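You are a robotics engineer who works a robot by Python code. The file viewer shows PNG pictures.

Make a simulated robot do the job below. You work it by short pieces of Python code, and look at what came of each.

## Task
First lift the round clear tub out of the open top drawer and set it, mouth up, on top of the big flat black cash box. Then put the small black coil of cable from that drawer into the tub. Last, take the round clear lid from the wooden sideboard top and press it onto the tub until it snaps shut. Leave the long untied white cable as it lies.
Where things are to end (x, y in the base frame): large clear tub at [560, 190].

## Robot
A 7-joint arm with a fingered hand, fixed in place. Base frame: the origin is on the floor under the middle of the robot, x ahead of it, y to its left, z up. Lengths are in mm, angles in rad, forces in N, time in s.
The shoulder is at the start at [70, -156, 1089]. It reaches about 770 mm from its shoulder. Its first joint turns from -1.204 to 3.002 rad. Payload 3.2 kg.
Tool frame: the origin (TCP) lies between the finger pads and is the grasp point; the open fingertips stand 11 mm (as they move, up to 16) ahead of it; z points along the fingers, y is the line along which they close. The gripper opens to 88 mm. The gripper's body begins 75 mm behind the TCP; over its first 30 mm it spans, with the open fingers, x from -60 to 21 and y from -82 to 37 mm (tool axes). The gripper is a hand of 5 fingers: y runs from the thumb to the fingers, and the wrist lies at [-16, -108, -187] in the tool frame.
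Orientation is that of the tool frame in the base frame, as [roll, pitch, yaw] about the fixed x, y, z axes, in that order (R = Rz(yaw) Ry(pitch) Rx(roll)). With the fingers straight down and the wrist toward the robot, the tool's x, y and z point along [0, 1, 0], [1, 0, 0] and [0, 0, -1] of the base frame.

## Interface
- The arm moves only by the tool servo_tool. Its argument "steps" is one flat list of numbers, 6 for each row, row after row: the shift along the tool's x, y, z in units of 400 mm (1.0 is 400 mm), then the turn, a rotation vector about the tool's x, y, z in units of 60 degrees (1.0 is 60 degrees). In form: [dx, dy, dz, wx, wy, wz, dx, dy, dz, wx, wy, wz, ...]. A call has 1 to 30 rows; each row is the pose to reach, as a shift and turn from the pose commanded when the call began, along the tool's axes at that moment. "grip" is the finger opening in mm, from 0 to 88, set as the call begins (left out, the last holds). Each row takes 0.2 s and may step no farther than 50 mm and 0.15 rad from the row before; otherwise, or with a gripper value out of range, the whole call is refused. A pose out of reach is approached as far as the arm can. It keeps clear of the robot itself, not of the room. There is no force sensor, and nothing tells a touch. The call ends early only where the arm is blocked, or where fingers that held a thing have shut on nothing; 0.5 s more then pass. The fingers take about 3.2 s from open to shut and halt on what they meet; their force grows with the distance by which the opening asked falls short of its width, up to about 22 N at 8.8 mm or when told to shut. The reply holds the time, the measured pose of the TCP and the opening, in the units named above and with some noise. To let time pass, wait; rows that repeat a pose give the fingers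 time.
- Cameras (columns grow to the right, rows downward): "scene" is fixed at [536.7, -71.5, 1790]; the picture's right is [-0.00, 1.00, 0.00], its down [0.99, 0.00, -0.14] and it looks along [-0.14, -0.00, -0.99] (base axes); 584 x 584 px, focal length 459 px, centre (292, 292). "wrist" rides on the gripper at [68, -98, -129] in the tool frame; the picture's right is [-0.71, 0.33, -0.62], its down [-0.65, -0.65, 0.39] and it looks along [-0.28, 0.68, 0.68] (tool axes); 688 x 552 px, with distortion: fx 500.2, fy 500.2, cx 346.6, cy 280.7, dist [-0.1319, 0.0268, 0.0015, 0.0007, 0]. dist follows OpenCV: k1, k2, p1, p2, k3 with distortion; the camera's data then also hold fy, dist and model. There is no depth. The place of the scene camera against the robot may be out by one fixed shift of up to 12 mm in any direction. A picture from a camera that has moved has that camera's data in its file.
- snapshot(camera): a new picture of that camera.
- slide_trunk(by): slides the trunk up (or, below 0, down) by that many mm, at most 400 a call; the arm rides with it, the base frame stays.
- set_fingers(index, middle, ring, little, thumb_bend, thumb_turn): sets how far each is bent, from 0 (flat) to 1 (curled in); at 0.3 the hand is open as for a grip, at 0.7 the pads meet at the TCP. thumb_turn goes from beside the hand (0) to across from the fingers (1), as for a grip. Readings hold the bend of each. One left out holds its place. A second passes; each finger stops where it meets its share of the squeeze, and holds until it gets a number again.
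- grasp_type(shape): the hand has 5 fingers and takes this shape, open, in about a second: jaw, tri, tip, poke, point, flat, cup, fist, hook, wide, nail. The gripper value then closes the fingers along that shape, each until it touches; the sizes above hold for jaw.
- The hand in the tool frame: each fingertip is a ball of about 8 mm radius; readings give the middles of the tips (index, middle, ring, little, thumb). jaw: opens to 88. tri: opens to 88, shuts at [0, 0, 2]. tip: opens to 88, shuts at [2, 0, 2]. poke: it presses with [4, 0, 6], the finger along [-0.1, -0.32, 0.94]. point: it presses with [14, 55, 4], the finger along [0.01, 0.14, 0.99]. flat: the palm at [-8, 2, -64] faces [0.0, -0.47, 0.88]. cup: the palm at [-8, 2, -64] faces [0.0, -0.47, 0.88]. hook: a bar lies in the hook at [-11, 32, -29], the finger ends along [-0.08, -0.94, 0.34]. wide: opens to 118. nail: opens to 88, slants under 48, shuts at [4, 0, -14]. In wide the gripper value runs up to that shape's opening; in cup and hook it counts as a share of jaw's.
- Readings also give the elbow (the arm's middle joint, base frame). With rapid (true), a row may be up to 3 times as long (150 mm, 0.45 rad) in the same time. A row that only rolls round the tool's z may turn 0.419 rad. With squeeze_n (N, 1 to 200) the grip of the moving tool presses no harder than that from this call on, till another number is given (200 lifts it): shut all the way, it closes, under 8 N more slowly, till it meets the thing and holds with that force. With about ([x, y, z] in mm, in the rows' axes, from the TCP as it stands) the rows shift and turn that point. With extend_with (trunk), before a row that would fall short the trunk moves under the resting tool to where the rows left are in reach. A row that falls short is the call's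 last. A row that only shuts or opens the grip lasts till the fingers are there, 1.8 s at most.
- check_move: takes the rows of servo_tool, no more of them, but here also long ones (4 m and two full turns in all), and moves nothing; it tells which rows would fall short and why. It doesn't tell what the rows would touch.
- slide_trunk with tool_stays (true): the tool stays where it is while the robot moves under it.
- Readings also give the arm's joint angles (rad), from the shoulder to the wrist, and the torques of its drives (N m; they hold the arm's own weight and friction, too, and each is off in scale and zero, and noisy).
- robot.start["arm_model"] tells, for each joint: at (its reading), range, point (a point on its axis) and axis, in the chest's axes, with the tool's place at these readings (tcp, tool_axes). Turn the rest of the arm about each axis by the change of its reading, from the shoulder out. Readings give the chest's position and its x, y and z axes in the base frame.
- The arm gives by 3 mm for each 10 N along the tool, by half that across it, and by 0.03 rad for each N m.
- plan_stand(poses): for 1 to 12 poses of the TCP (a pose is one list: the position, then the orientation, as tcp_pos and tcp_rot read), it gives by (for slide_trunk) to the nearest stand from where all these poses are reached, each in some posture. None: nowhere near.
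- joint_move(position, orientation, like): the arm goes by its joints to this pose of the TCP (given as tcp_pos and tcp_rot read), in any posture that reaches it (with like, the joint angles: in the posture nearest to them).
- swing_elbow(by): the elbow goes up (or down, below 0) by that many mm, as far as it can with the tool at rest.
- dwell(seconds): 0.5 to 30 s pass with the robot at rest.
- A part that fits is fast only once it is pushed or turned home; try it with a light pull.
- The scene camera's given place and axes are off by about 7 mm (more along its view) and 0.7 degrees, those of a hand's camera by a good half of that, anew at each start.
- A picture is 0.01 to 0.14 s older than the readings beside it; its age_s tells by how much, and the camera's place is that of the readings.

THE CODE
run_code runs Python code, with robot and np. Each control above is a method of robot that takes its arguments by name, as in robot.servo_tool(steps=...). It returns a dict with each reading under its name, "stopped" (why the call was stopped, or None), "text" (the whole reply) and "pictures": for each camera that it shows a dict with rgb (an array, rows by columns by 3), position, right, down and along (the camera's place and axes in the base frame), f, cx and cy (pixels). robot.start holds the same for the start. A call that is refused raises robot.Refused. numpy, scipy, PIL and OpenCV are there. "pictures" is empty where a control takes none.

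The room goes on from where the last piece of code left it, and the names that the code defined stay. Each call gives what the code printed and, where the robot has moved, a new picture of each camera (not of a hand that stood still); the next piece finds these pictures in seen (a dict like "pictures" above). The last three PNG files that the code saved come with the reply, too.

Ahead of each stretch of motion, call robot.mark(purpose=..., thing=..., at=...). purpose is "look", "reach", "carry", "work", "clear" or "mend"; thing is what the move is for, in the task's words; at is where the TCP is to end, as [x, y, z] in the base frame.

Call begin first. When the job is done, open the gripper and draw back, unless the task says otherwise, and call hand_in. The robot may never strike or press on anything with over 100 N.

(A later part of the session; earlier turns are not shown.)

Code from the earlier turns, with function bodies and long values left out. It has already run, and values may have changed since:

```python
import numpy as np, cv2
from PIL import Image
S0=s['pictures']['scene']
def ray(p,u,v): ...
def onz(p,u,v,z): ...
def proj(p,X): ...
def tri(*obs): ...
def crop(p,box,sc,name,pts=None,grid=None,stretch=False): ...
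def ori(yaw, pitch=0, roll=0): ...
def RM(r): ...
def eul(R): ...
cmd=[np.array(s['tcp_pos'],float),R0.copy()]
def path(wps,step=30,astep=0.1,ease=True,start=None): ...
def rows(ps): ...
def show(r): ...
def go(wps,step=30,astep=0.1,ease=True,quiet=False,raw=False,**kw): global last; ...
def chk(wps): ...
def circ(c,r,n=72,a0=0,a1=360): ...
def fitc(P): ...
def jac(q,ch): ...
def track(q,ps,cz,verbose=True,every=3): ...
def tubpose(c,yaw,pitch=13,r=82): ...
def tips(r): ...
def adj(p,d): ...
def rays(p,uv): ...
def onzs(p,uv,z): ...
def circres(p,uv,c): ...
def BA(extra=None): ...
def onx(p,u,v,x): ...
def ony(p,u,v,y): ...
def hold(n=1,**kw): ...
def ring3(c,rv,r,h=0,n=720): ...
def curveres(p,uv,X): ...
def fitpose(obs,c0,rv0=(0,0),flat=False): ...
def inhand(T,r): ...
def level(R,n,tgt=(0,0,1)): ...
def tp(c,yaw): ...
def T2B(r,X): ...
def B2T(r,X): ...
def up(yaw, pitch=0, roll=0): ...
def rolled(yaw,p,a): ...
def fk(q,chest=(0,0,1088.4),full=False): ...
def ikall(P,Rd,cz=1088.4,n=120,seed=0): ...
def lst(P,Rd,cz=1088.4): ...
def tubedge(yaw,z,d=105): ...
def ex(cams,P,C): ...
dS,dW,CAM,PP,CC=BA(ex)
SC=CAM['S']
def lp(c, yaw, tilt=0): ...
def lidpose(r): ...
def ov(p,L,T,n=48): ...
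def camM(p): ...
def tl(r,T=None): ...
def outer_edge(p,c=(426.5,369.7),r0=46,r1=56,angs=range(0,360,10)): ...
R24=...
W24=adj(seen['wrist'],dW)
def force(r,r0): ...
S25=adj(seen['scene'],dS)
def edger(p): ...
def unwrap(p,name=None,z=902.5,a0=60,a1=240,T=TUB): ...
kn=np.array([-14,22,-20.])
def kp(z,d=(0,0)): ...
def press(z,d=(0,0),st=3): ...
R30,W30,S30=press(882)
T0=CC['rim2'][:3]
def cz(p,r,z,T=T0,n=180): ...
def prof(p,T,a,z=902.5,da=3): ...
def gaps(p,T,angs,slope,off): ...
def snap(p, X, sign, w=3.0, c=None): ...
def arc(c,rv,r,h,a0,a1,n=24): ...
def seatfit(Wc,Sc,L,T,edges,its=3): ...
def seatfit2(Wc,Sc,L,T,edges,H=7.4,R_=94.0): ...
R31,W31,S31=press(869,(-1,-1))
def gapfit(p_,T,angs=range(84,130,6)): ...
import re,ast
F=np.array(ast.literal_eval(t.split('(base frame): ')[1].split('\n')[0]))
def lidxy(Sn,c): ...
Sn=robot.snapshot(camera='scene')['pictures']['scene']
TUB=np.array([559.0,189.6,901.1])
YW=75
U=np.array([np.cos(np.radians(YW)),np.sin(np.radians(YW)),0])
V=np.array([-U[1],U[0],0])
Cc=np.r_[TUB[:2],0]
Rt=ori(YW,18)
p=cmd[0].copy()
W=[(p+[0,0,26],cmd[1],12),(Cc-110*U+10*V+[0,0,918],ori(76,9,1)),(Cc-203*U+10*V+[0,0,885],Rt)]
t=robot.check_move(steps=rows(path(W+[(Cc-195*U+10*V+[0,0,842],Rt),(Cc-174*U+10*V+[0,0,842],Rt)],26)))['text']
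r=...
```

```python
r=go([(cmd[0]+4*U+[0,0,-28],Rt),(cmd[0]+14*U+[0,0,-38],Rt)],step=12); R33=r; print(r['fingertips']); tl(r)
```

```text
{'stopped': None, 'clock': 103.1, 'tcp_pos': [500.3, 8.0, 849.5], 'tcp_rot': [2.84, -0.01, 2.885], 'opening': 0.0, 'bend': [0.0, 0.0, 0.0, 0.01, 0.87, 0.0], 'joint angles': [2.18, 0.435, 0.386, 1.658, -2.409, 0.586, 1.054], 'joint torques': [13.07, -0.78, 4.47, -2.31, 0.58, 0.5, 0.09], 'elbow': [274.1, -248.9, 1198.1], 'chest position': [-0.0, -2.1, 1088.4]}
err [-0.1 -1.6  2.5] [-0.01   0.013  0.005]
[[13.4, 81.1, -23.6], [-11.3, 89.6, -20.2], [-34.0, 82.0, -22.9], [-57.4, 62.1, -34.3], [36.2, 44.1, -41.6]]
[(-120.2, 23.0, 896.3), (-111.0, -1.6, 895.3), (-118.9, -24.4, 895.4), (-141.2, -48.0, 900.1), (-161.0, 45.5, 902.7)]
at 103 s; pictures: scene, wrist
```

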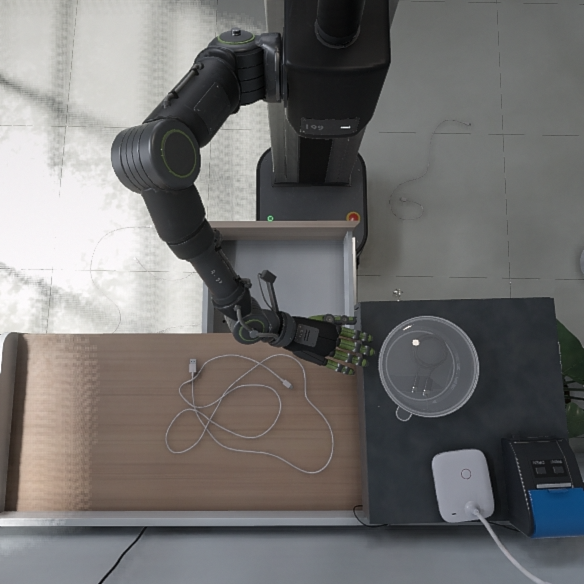

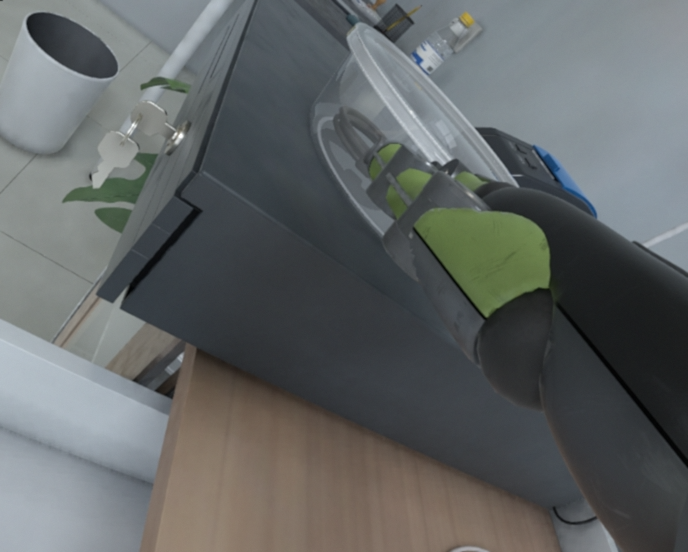

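```python
p=cmd[0].copy()
r=go([(p+4*U+[0,0,-7],Rt),(p+12.5*U+1*V+[0,0,-7],Rt)],step=6); R34=r; tl(r)
W34=adj(robot.snapshot(camera='wrist')['pictures']['wrist'],dW); S34=adj(robot.snapshot(camera='scene')['pictures']['scene'],dS)
pu=cmd[0].copy()
robot.mark(purpose="work",thing="round clear lid",at=[float(x) for x in (pu+2*U+[0,0,12]).round()])
r=go([(pu+2*U+[0,0,12],Rt)],step=3); R35=r; tl(r)
W35=adj(robot.snapshot(camera='wrist')['pictures']['wrist'],dW); S35=adj(robot.snapshot(camera='scene')['pictures']['scene'],dS)
for nm,w in (('a.png',W34),('b.png',W35)):
    crop(w,(290,5,540,255),4.4,nm,grid=20,pts=[proj(w,circ([*TUB[:2],907],94,36)),proj(w,circ([*TUB[:2],847],68.6,36))],stretch=(40,210))
print(lidxy(S34,(428,367)),lidxy(S35,(428,367)))
```

```text
{'stopped': None, 'clock': 104.5, 'tcp_pos': [501.5, 19.5, 841.8], 'tcp_rot': [2.84, -0.01, 2.885], 'opening': 0.0, 'bend': [0.0, 0.0, 0.0, 0.01, 0.87, 0.0], 'joint angles': [2.142, 0.405, 0.41, 1.632, -2.388, 0.569, 1.044], 'joint torques': [12.71, -1.29, 4.33, -2.96, 0.52, 0.68, 0.14], 'elbow': [278.4, -242.8, 1191.1], 'chest position': [-0.0, -2.0, 1088.4]}
err [-1.2 -2.5  1.8] [-0.01   0.013  0.005]
[(-108.8, 24.8, 888.6), (-99.6, 0.2, 887.6), (-107.5, -22.6, 887.7), (-129.8, -46.1, 892.4), (-149.6, 47.3, 895.0)]
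{'stopped': None, 'clock': 106.1, 'tcp_pos': [501.5, 21.9, 854.0], 'tcp_rot': [2.84, -0.01, 2.883], 'opening': 0.0, 'bend': [0.0, 0.0, 0.0, 0.01, 0.87, 0.0], 'joint angles': [2.182, 0.394, 0.398, 1.646, -2.382, 0.578, 1.068], 'joint torques': [14.18, -0.44, 3.97, -2.64, 0.49, 0.74, 0.15], 'elbow': [274.9, -242.4, 1201.2], 'chest position': [0.1, -2.0, 1088.4]}
err [-1.7 -2.   2. ] [-0.01   0.013  0.003]
[(-106.5, 25.3, 900.8), (-97.3, 0.6, 899.8), (-105.3, -22.1, 899.9), (-127.6, -45.6, 904.6), (-147.2, 47.9, 907.2)]
(array([559.2, 190.1]), np.float64(94.7), 0.21) (array([559.9, 193.1]), np.float64(94.6), 0.33)
at 106 s; pictures: scene, wrist, a.png, b.png
```

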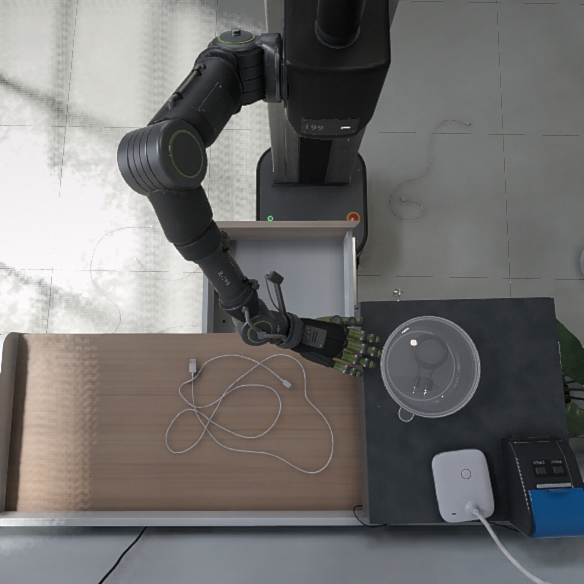

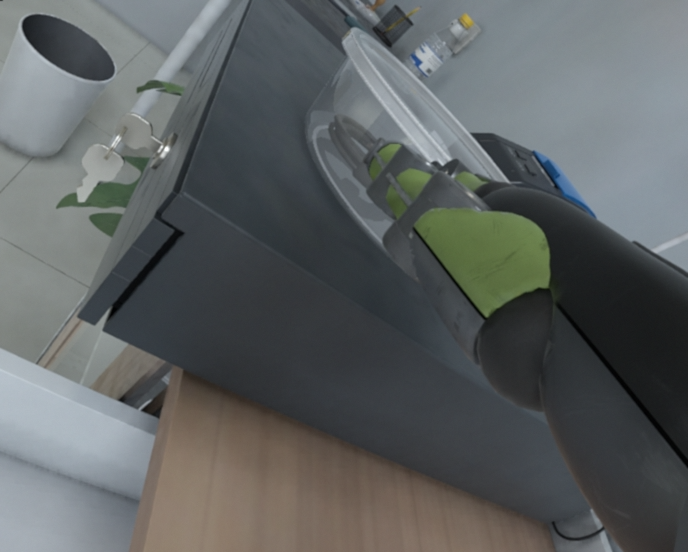

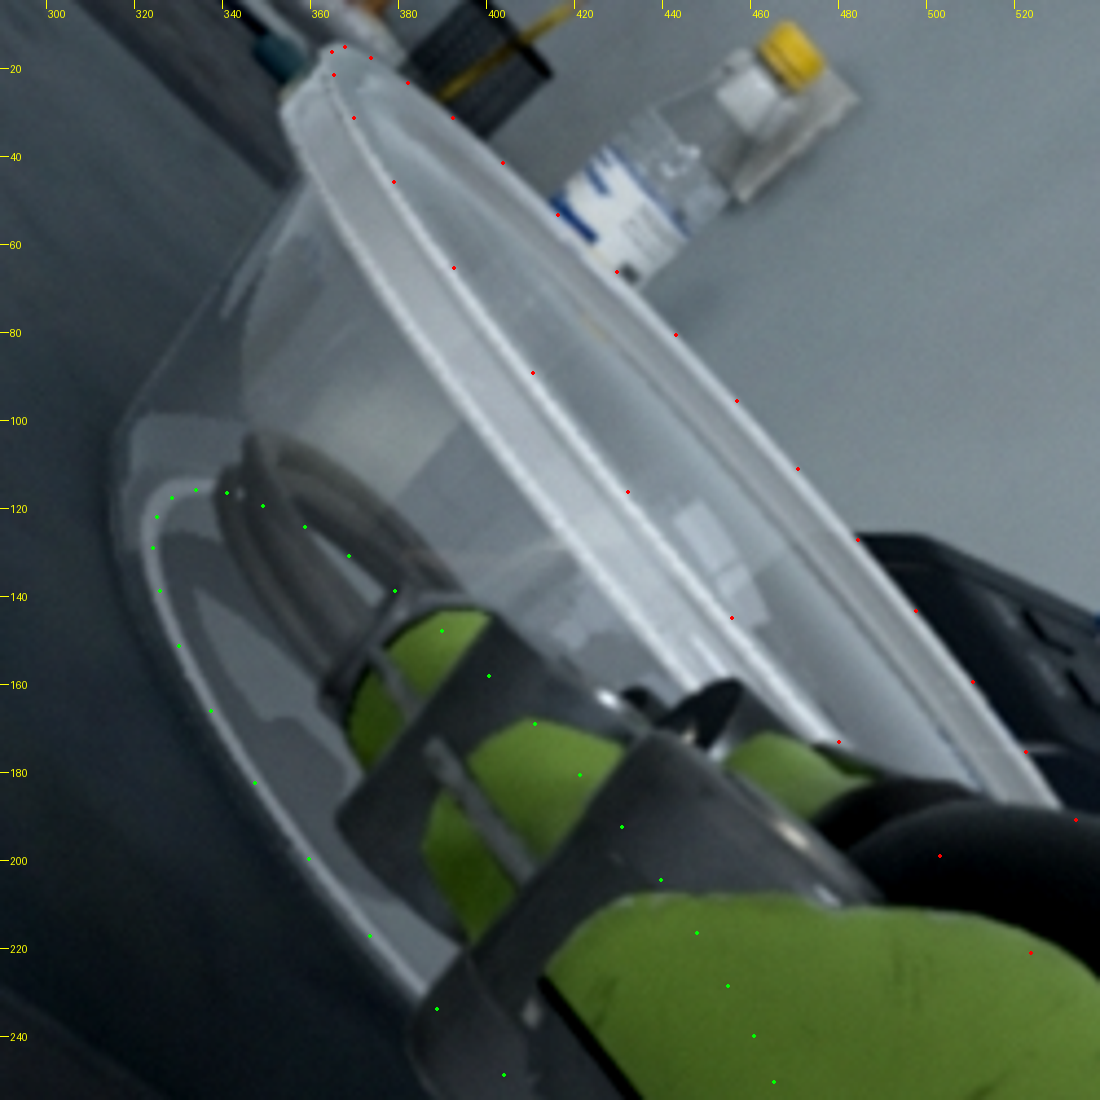

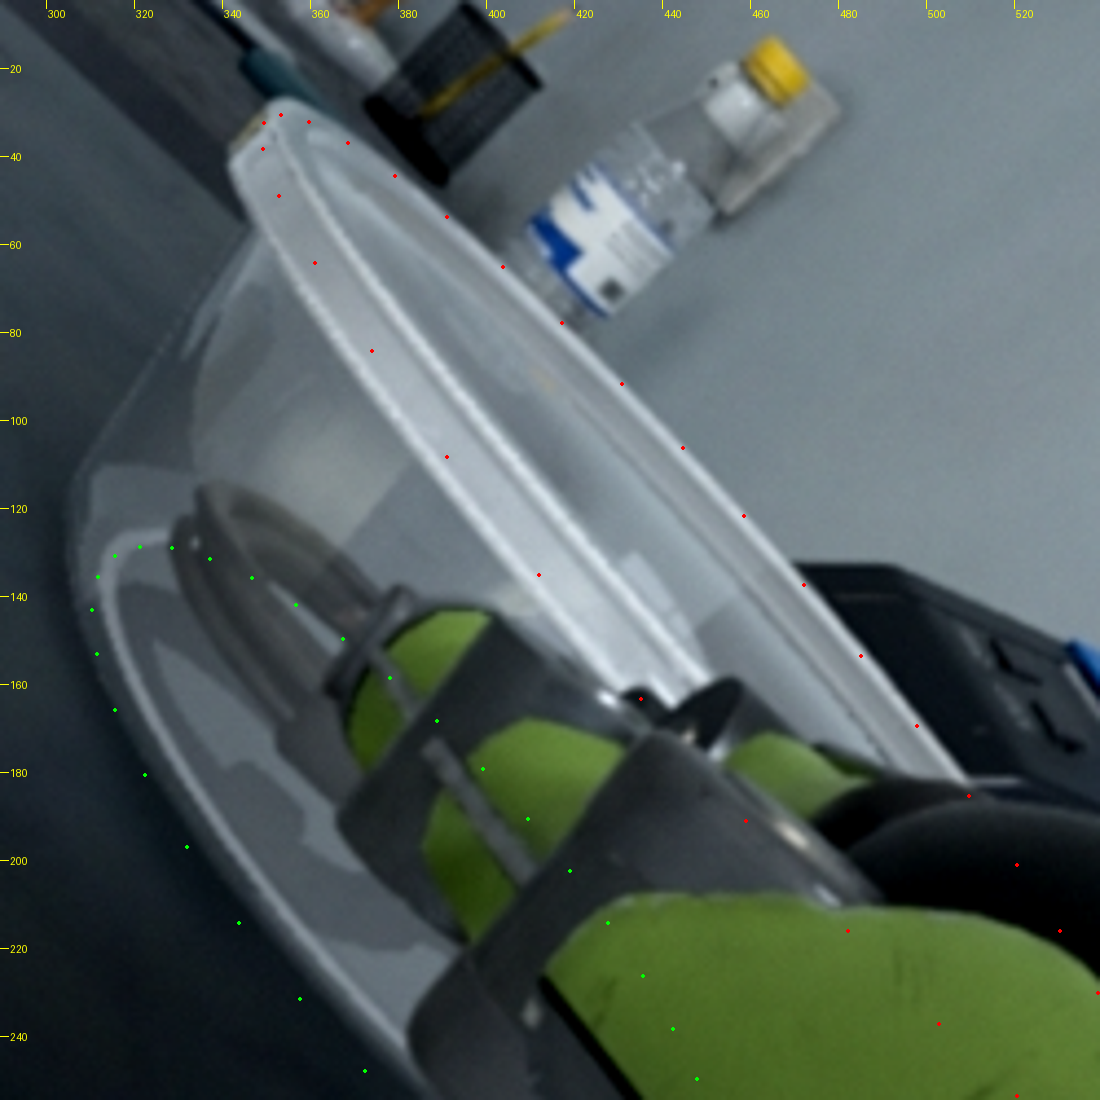

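```python
W=[(pu,Rt,3.5),(pu-25*U,Rt,14),(np.array([465,-110,900]),ori(68,14),26),(np.array([430,-240,960]),ori(55,8),30)]
t=robot.check_move(steps=rows(path(W)))['text']; print(t)
if 'every row' in t:
    robot.mark(purpose="clear",thing="round clear lid",at=[430,-240,960])
    r=go(W)
    r=robot.grasp_type(shape='jaw'); show(r)
    Sf=adj(robot.snapshot(camera='scene')['pictures']['scene'],dS); print(lidxy(Sf,(428,367)))
    crop(Sf,(360,300,495,430),8,'a.png',grid=10,pts=[proj(Sf,circ([560,190,847.2],68.6,36))],stretch=(20,200))
    d=np.abs(Sf['rgb'].astype(int)-S0['rgb'].astype(int)).max(2); Image.fromarray(np.clip(d*4,0,255).astype(np.uint8)).resize((1000,1000)).save('b.png')
```

```text
every row is in reach
fingertips at the last pose, as now bent (base frame): [[464.0, -169.0, 1000.0], [489.0, -175.0, 997.0], [504.0, -195.0, 999.0], [511.0, -226.0, 1007.0], [422.0, -187.0, 1013.0]]
{'stopped': None, 'clock': 110.1, 'tcp_pos': [431.2, -239.8, 966.9], 'tcp_rot': [3.013, -0.003, 2.532], 'opening': 0.0, 'bend': [0.0, 0.0, 0.0, 0.01, 0.87, 0.0], 'joint angles': [2.806, 0.126, -0.597, 1.93, -2.147, 1.129, 1.002], 'joint torques': [8.73, -3.86, 0.0, -4.28, 0.62, 0.62, 0.13], 'elbow': [171.9, -203.3, 1313.9], 'chest position': [-0.5, -1.6, 1089.5]}
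err [1.2 0.2 6.9] [-0.007  0.009  0.001]
{'stopped': None, 'clock': 111.0, 'tcp_pos': [431.1, -239.7, 966.6], 'tcp_rot': [3.013, -0.001, 2.53], 'opening': 86.8, 'bend': [0.28, 0.28, 0.28, 0.24, 0.14, 0.91], 'joint angles': [2.806, 0.127, -0.595, 1.929, -2.149, 1.129, 1.004], 'joint torques': [9.39, -3.93, -0.33, -4.31, 0.6, 0.47, 0.08], 'elbow': [171.9, -203.3, 1313.9], 'chest position': [-0.6, -1.7, 1089.4]}
(array([559.8, 191.8]), np.float64(94.7), 0.26)
at 111 s; pictures: scene, wrist, a.png, b.png
```

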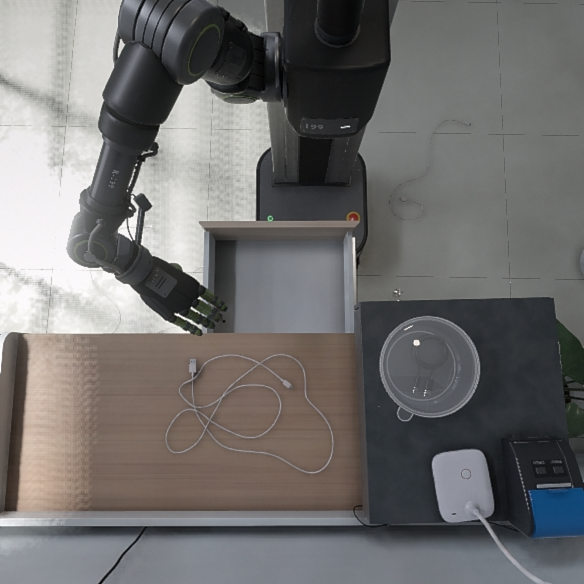

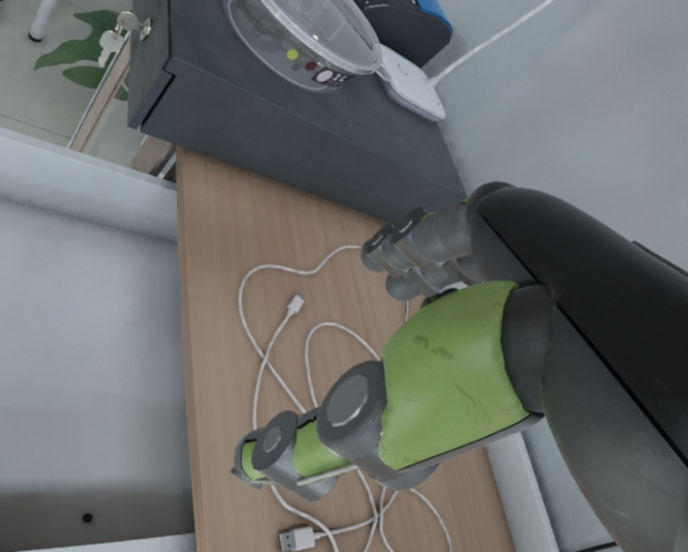

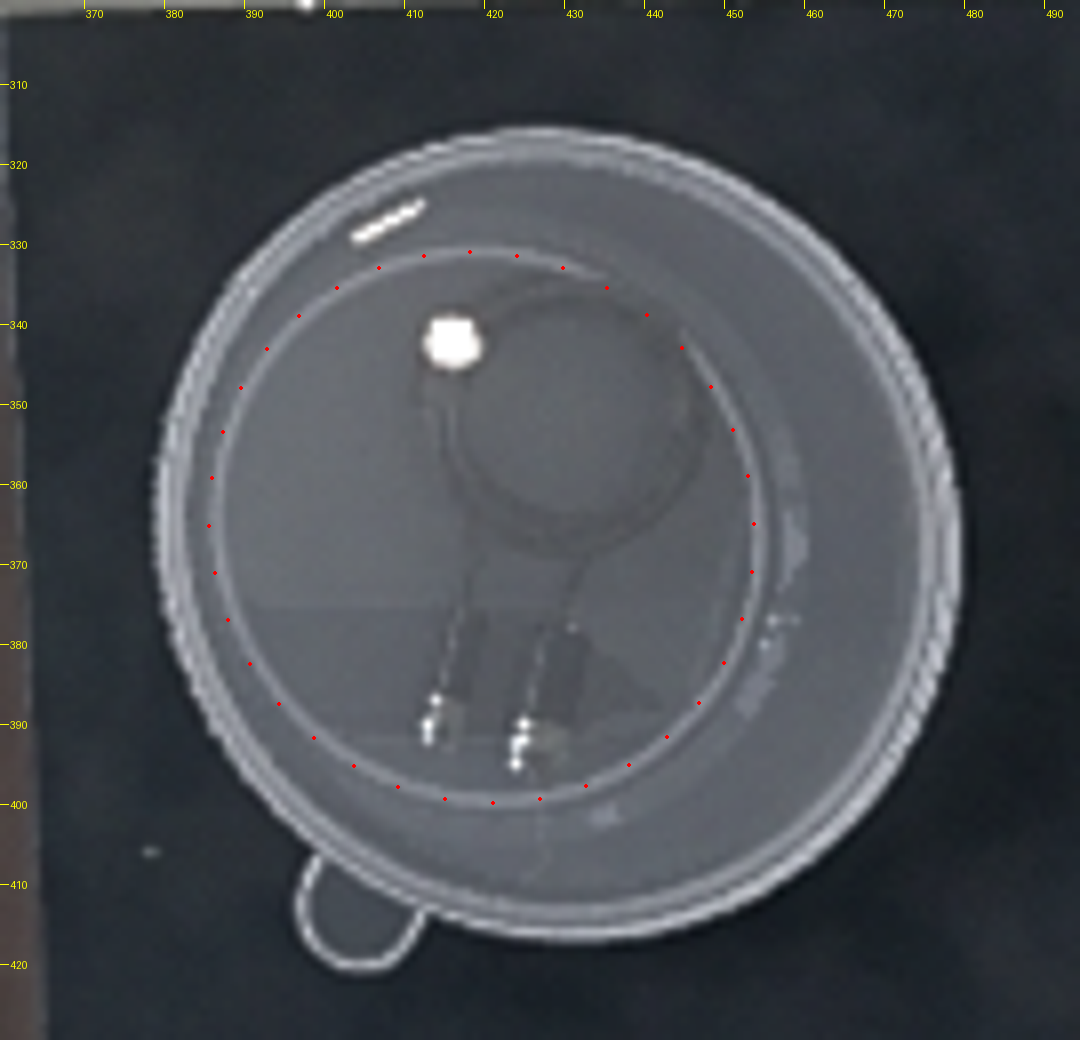

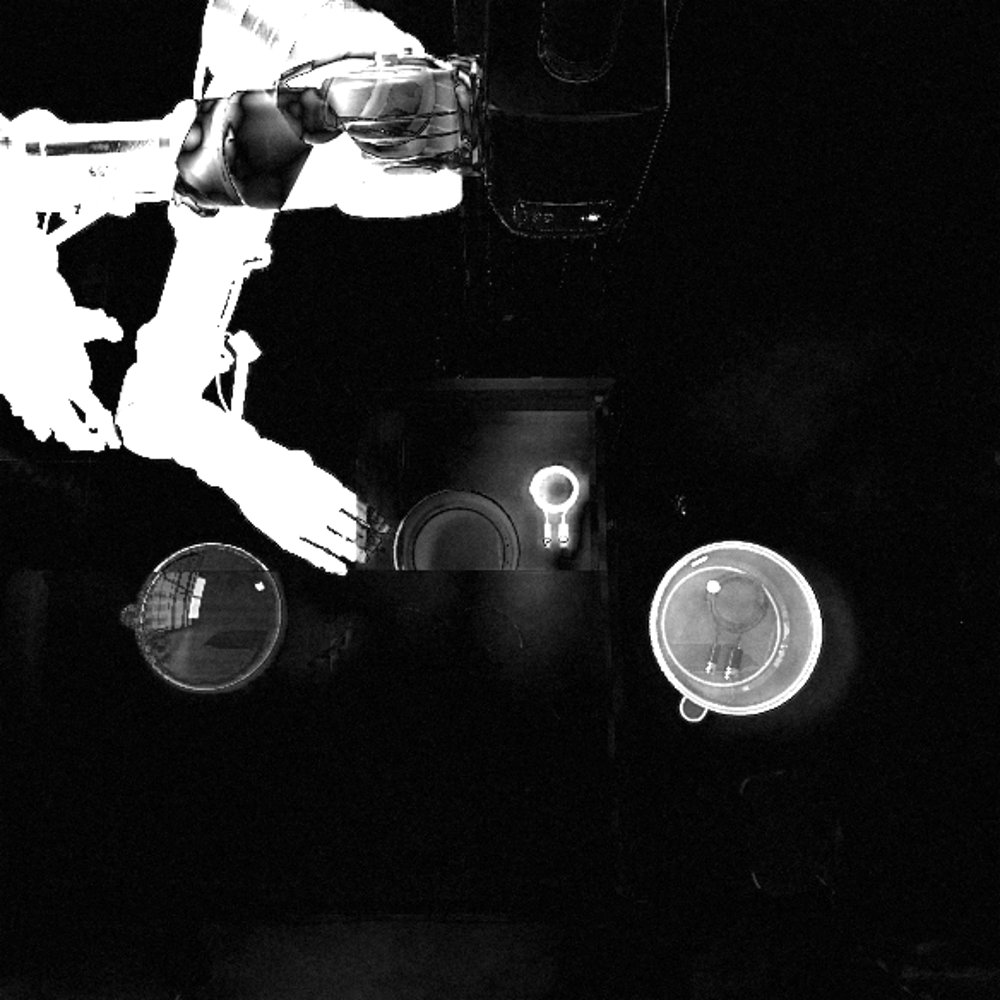

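Request:
hand_in()

```text
Handed in.
```

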